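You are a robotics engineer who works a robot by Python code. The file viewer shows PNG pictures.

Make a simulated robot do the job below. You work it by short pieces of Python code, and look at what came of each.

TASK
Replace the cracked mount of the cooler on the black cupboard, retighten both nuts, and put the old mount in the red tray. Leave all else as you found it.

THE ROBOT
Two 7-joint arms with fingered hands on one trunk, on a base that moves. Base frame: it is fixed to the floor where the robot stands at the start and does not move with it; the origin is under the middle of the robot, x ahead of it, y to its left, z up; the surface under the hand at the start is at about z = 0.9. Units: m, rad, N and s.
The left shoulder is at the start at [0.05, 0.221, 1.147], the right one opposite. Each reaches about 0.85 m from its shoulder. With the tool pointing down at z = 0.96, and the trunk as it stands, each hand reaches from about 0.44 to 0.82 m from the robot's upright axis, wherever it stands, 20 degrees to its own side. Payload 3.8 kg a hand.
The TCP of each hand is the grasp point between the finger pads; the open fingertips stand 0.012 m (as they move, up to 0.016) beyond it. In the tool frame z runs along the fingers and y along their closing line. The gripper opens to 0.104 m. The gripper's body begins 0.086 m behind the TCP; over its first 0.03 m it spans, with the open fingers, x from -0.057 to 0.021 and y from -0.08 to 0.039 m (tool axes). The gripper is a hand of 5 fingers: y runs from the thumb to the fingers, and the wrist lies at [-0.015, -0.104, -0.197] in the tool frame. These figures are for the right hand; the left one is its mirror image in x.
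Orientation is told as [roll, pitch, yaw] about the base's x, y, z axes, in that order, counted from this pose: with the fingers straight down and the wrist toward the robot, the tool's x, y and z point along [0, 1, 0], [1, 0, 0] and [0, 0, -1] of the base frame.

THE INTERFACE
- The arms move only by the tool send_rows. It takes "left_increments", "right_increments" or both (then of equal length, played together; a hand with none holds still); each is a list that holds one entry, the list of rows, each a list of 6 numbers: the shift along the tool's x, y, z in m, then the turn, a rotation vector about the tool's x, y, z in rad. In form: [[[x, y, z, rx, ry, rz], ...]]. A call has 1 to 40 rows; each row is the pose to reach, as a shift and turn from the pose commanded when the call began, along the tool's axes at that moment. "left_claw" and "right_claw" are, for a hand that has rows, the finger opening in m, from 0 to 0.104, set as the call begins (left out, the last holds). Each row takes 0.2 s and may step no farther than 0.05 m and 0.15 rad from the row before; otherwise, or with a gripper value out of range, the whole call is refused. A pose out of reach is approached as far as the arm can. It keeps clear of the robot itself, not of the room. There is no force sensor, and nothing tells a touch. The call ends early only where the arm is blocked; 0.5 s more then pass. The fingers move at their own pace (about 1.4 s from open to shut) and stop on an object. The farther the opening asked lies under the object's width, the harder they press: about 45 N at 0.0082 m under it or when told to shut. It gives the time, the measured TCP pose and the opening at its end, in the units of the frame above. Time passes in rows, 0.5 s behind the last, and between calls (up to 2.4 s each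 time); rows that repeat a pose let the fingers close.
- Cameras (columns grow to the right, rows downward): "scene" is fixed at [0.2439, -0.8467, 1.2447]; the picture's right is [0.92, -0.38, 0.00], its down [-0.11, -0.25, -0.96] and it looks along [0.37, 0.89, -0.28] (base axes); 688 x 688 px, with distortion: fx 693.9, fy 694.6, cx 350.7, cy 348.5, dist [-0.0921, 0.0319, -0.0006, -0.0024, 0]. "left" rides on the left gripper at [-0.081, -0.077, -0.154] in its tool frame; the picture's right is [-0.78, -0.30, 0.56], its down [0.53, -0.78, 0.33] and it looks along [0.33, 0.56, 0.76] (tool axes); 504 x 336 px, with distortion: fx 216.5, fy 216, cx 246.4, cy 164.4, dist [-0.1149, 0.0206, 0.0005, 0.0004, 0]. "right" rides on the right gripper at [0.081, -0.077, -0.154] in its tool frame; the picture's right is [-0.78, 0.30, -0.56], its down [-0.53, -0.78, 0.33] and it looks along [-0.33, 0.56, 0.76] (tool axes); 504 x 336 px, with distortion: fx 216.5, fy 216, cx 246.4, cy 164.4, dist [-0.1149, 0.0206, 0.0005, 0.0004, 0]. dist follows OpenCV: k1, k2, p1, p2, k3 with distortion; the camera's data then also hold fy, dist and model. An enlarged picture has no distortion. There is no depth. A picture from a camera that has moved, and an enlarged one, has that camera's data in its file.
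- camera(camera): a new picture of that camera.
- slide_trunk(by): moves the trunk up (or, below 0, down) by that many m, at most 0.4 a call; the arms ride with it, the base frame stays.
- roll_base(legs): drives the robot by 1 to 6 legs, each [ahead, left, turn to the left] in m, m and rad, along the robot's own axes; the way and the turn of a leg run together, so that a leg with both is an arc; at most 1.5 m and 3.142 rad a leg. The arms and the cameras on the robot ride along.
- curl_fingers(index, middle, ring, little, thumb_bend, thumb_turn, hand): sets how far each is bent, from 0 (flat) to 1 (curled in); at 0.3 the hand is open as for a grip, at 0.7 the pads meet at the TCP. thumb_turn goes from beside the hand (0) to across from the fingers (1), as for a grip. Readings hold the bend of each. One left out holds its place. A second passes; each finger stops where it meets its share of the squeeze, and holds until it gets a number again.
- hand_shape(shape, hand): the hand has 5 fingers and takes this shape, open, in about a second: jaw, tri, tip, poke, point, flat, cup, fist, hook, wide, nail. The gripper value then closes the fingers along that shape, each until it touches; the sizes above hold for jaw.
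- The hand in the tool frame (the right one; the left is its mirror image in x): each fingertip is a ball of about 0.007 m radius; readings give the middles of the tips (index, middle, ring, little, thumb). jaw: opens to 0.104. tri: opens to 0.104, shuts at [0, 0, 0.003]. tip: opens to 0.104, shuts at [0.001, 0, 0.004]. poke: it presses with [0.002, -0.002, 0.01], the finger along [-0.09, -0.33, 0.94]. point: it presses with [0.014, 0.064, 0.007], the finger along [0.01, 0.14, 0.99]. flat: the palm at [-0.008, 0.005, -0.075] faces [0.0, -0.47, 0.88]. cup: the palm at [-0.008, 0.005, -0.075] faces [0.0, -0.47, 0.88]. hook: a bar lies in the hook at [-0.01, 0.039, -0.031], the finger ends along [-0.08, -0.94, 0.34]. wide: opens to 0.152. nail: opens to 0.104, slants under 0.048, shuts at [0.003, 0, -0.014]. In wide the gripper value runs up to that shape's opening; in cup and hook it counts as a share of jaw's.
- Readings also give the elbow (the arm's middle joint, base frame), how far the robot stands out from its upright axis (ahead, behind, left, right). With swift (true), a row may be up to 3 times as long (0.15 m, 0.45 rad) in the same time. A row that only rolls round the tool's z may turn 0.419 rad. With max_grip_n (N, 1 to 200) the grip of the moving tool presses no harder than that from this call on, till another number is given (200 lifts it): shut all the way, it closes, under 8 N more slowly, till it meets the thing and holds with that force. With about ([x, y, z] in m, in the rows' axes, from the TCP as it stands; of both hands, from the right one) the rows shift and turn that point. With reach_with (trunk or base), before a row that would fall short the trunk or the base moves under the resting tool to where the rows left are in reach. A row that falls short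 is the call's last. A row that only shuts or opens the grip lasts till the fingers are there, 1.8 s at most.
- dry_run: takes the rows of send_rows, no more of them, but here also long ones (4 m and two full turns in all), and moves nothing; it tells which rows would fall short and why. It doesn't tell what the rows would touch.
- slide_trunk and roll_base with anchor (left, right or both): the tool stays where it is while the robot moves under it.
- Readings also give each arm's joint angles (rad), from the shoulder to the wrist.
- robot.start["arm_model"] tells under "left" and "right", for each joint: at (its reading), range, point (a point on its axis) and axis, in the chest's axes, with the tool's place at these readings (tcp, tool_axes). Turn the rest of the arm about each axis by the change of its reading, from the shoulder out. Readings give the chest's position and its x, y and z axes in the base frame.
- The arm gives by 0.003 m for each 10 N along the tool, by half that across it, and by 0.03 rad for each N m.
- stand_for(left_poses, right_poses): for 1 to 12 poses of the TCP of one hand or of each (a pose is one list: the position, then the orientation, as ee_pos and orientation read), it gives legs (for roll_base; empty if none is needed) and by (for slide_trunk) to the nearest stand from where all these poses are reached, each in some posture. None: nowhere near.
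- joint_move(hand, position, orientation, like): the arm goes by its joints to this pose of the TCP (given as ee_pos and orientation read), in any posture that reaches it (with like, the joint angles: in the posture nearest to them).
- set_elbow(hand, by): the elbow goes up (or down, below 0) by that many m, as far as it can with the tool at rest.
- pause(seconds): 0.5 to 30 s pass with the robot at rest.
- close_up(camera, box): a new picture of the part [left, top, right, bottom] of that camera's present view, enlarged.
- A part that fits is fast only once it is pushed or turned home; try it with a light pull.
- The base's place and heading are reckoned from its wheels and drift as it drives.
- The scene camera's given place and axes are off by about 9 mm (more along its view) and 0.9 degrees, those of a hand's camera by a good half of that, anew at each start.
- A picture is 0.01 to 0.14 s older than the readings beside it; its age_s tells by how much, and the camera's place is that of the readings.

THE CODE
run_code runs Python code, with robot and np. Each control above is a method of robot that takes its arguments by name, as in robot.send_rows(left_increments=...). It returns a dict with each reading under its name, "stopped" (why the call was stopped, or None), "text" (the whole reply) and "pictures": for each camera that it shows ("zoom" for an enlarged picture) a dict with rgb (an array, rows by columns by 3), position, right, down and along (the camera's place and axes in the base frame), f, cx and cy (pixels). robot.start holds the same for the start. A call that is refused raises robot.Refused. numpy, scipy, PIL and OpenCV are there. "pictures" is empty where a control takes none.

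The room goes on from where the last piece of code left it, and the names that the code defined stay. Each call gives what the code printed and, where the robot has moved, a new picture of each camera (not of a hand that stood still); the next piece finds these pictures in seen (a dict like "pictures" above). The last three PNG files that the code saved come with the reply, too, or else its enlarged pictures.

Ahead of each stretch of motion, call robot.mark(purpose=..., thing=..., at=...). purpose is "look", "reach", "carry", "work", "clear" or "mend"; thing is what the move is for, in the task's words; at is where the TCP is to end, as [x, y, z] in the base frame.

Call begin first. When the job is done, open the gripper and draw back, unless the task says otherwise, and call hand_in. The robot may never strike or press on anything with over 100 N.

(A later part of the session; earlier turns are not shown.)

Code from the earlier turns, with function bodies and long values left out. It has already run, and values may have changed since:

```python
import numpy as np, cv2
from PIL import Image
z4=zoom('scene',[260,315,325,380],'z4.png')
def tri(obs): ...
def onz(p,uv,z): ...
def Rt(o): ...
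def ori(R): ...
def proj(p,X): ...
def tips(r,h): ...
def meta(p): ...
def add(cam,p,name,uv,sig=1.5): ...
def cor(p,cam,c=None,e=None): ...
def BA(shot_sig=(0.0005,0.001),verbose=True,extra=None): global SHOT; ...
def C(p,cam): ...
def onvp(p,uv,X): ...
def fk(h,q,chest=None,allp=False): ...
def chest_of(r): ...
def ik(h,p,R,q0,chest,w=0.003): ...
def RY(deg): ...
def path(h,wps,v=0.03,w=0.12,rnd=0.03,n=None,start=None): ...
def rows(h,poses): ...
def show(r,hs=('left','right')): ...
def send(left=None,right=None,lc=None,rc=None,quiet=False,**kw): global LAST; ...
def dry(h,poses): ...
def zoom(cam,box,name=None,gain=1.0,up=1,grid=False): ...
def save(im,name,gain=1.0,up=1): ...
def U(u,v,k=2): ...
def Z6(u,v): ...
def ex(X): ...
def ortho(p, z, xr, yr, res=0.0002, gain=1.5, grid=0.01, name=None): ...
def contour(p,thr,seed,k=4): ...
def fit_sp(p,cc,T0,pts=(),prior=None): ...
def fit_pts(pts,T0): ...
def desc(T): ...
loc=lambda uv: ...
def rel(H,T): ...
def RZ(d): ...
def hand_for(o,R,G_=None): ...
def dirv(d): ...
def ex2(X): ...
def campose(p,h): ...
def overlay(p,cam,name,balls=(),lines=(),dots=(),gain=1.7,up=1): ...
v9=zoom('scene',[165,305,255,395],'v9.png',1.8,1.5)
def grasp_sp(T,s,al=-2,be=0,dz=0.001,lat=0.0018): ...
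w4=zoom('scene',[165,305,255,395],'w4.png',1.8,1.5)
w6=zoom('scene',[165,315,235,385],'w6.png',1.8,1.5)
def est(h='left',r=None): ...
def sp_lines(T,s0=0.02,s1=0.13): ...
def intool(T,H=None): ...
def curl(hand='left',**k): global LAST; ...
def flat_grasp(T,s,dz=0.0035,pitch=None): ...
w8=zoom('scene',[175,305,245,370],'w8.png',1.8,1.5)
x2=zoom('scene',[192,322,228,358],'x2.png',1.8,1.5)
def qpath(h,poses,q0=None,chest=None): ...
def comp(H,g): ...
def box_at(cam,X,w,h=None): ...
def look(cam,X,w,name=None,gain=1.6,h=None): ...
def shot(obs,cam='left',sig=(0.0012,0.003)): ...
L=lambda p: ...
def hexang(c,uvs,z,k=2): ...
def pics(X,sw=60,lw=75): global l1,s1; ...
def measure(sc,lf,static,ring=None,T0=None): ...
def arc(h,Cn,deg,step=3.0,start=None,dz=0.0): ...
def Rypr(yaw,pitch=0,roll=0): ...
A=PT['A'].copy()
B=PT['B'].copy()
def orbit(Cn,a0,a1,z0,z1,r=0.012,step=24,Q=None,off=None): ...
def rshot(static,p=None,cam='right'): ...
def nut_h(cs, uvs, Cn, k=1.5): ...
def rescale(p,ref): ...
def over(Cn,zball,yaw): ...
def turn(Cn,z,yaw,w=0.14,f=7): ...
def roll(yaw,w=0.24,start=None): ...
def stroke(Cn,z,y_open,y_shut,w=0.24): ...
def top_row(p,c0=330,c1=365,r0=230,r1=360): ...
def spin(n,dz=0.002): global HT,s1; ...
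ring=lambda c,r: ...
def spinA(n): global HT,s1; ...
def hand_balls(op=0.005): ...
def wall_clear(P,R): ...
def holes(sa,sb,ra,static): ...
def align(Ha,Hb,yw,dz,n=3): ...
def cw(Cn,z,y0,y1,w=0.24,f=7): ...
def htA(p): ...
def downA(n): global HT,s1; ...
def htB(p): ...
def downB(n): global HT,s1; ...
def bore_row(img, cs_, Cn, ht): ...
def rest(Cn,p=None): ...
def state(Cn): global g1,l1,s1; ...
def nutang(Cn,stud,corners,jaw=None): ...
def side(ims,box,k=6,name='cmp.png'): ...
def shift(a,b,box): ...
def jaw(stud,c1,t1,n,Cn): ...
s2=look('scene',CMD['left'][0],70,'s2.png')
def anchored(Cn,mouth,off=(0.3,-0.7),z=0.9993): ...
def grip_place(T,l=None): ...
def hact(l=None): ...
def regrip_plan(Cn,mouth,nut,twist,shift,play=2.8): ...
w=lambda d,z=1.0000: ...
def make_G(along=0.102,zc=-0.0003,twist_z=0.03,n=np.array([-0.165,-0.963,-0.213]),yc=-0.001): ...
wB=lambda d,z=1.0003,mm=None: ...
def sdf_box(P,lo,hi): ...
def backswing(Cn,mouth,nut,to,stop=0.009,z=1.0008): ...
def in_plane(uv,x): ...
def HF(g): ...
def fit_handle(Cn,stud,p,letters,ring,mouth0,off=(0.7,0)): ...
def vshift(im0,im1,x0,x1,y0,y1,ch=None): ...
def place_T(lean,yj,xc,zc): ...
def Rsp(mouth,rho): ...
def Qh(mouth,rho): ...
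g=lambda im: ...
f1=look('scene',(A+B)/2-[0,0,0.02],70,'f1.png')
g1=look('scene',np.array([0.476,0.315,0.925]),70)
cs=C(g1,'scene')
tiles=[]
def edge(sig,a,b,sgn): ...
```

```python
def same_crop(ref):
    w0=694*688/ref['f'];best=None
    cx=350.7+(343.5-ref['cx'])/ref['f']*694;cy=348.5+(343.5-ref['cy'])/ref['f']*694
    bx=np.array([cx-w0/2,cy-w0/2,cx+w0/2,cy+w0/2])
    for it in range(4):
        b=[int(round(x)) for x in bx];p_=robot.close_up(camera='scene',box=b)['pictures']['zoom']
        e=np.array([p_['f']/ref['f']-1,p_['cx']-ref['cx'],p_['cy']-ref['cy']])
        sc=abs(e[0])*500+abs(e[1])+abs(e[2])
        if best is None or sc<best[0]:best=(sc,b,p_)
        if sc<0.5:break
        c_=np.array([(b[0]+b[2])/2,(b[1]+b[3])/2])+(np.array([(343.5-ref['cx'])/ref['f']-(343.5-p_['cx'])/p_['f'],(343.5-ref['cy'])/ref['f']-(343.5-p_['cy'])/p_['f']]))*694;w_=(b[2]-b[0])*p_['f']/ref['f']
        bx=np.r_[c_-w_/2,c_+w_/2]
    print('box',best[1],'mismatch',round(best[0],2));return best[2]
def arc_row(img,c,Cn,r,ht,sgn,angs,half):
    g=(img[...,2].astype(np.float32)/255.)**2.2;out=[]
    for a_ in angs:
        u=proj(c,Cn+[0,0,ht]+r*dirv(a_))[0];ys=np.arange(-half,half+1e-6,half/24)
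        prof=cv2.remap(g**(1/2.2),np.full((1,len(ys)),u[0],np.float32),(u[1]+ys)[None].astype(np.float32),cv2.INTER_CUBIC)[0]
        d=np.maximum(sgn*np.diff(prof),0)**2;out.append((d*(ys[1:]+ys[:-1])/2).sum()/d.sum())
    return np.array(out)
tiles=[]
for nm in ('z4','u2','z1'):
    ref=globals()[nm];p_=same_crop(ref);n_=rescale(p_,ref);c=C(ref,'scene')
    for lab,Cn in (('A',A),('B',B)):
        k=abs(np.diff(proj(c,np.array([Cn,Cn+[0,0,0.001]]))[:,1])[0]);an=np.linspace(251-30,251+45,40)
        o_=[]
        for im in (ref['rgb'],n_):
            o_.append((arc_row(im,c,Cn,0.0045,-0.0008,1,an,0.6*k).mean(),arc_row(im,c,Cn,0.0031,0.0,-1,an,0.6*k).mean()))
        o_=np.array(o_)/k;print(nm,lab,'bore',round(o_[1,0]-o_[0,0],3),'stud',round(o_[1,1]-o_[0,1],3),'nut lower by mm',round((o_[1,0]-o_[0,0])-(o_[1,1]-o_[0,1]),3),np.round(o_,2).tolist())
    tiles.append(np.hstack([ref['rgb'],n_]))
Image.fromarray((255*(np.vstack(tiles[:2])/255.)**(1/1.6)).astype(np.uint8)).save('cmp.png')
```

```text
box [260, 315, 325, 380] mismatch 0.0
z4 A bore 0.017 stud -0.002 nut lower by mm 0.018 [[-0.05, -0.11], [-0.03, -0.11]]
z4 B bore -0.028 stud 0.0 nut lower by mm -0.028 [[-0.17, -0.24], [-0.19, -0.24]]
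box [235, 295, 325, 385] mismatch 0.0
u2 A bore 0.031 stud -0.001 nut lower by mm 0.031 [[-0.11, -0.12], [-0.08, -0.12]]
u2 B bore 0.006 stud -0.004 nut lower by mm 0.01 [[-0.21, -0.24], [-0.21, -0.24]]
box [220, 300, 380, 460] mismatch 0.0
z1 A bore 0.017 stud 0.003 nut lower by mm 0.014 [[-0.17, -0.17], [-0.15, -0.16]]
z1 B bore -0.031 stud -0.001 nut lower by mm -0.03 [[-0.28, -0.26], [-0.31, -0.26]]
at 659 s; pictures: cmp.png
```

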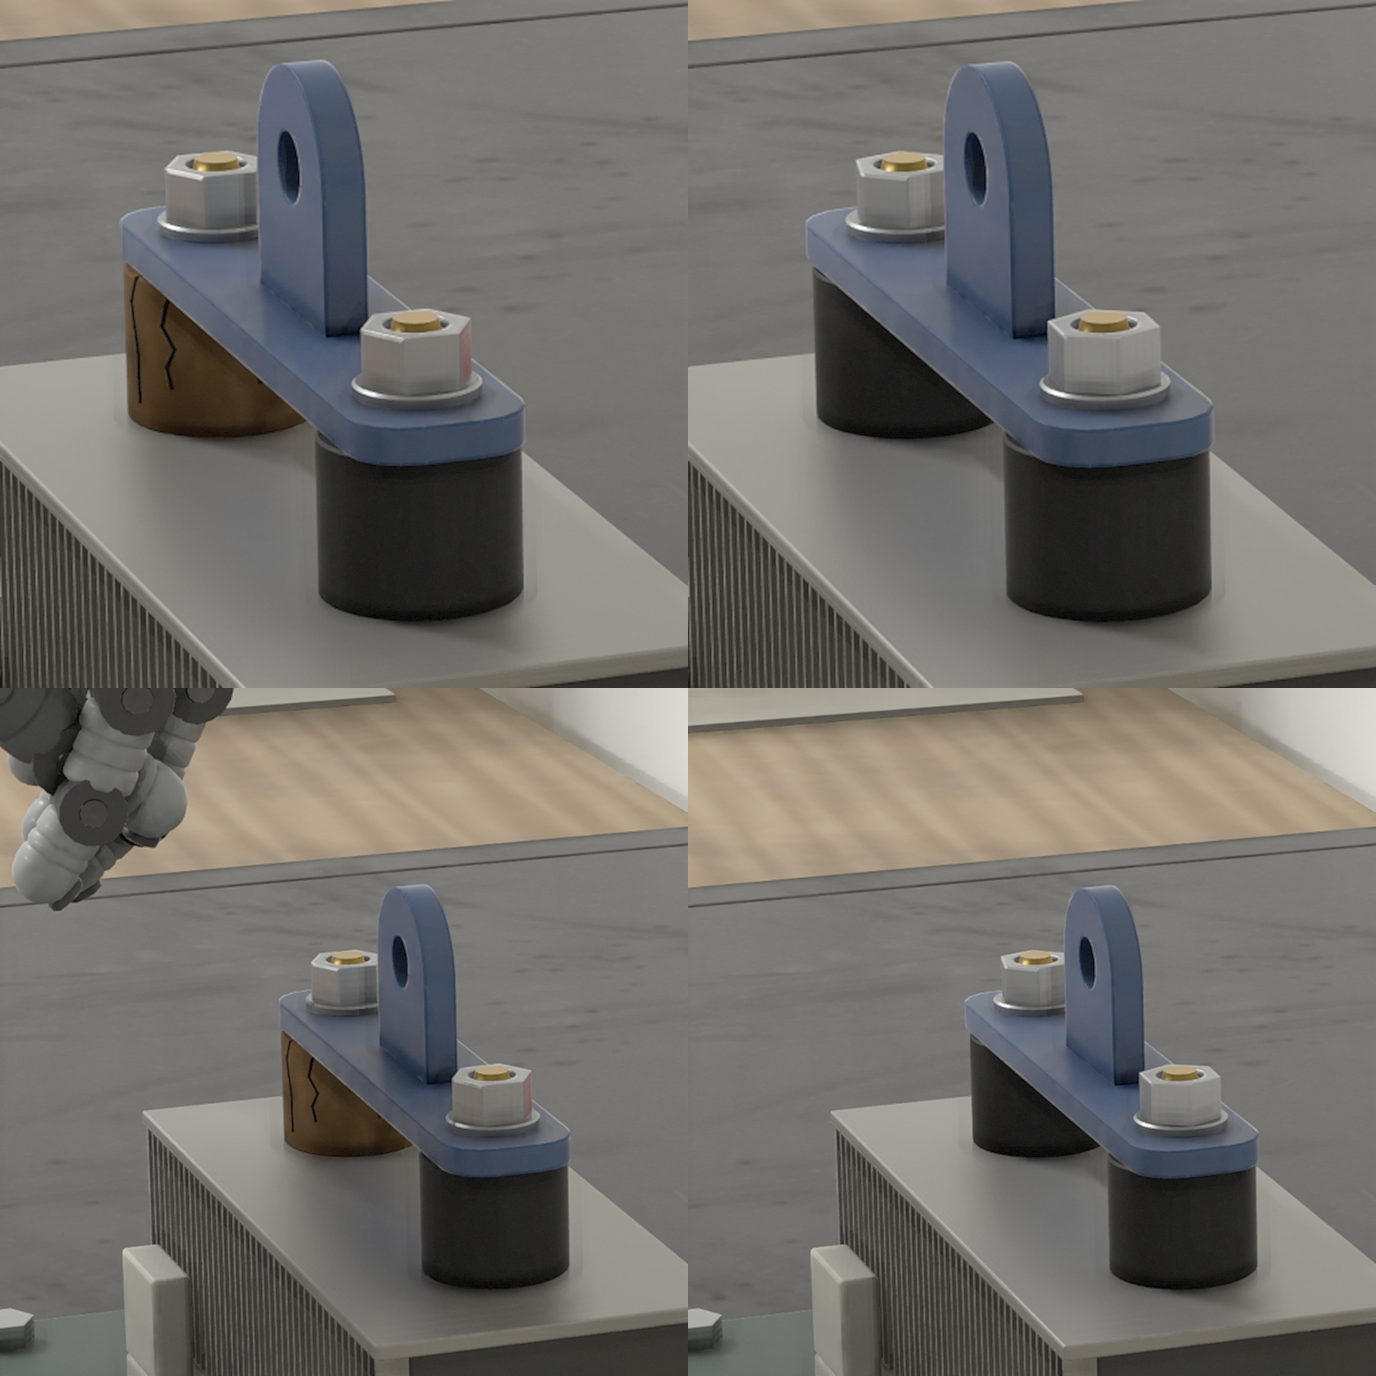

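```python
def shift_ls(a,b,mask):
    f=lambda im:cv2.GaussianBlur(im.astype(np.float32).mean(2),(0,0),1.0)
    a,b=f(a),f(b);best=[]
    for dy in np.arange(-2,2.01,0.02):
        bb=cv2.warpAffine(b,np.float32([[1,0,0],[0,1,-dy]]),b.shape[::-1],flags=cv2.INTER_CUBIC)
        u=np.gradient(a,axis=0)[mask];v=np.gradient(bb,axis=0)[mask];best.append(((u*v).sum()/np.sqrt((u*u).sum()*(v*v).sum()),dy))
    return max(best)
SC={}
for nm in ('z4','u2','z1'):
    ref=globals()[nm];n_=rescale(same_crop(ref),ref);c=C(ref,'scene');SC[nm]=n_
    for lab,Cn in (('A',A),('B',B)):
        k=abs(np.diff(proj(c,np.array([Cn,Cn+[0,0,0.001]]))[:,1])[0]);o_=[]
        for r_,ht,th,an in ((0.0045,-0.0006,0.7,(215,300)),(0.0087,-0.0081,0.9,(200,275)),(0.0031,0.0002,0.6,(215,300))):
            mk=np.zeros((688,688),np.uint8);P=proj(c,np.array([Cn+[0,0,ht]+r_*dirv(a_) for a_ in np.linspace(*an,30)]))
            cv2.polylines(mk,[np.round(P).astype(np.int32)],False,1,max(2,int(round(th*k))))
            cc,dy=shift_ls(ref['rgb'],n_,mk>0);o_.append((round(dy/k,3),round(float(cc),2)))
        print(nm,lab,'bore, flange, stud (mm lower, corr):',[(float(a_),b_) for a_,b_ in o_])
g=lambda im:(255*(im/255.)**(1/1.6)).astype(np.uint8)
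Image.fromarray(np.vstack([np.hstack([g(x['rgb']) for x in (v9,w4,w6)]),np.hstack([g(x['rgb']) for x in (w8,x2,s2)])])).resize((1548,1032)).save('cmp.png')
```

```text
box [260, 315, 325, 380] mismatch 0.0
z4 A bore, flange, stud (mm lower, corr): [(0.055, 0.98), (0.041, 0.99), (0.0, 1.0)]
z4 B bore, flange, stud (mm lower, corr): [(0.014, 0.99), (0.022, 0.99), (0.0, 1.0)]
box [235, 295, 325, 385] mismatch 0.0
u2 A bore, flange, stud (mm lower, corr): [(0.065, 0.97), (0.044, 0.57), (-0.004, 1.0)]
u2 B bore, flange, stud (mm lower, corr): [(0.011, 0.99), (0.019, 0.95), (0.0, 1.0)]
box [220, 300, 380, 460] mismatch 0.0
z1 A bore, flange, stud (mm lower, corr): [(0.058, 0.9), (0.022, 0.98), (0.022, 1.0)]
z1 B bore, flange, stud (mm lower, corr): [(0.013, 0.93), (0.02, 0.99), (0.0, 1.0)]
at 659 s; pictures: cmp.png
```

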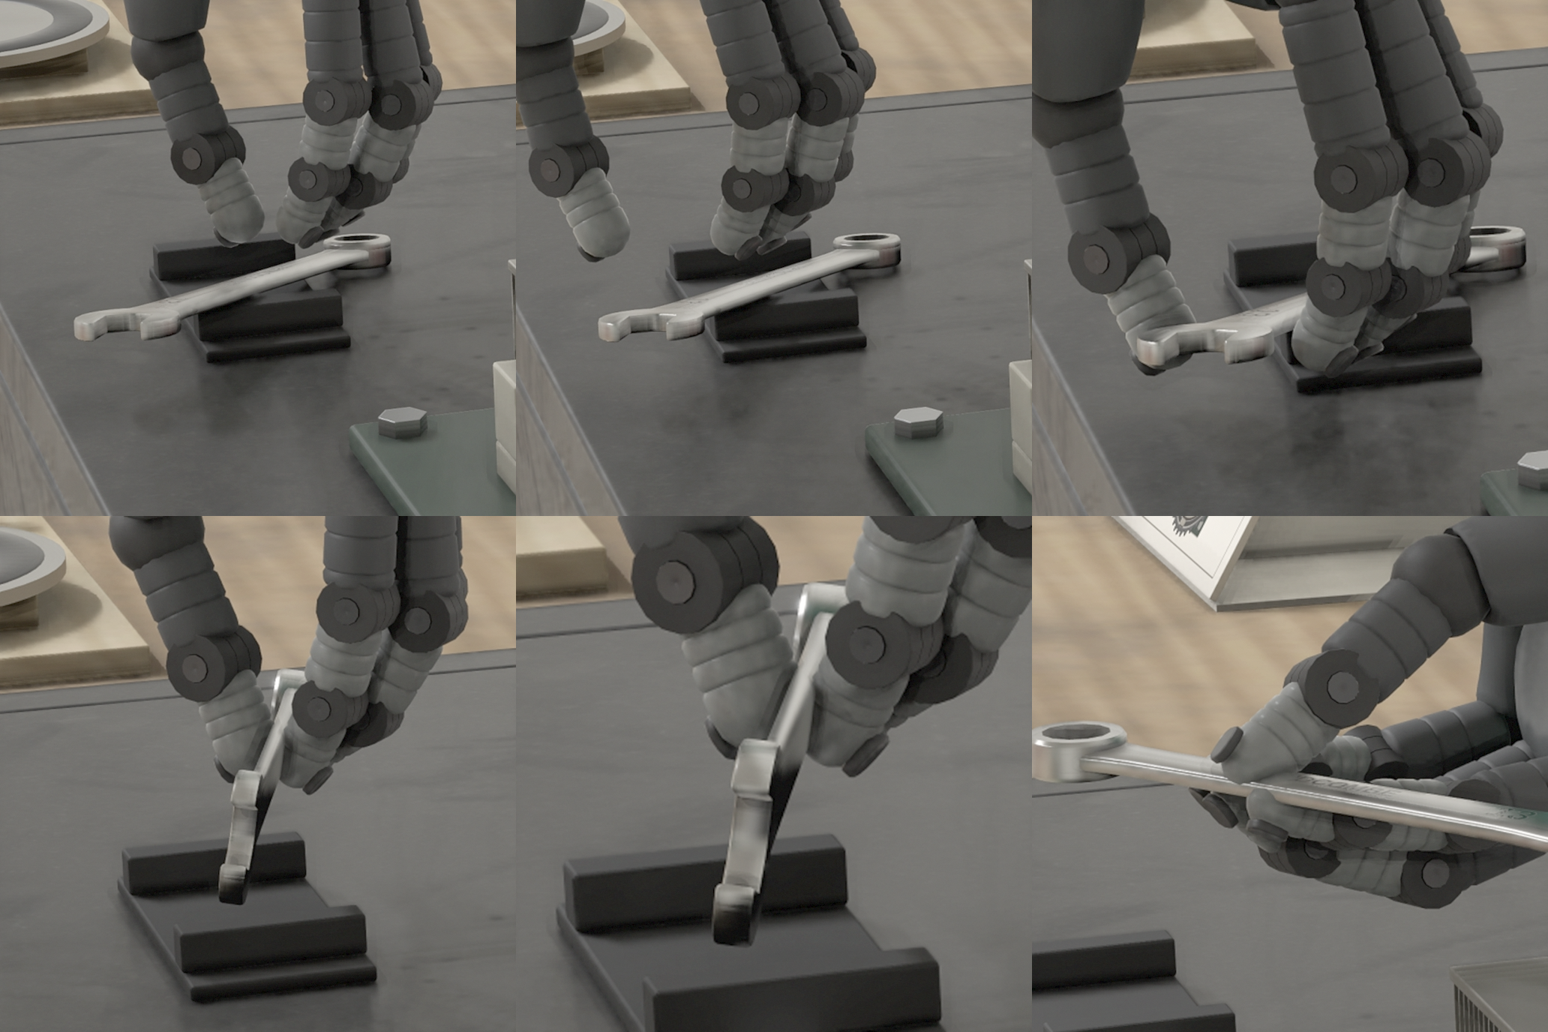

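Request:
hand_in()

```text
Handed in.
```

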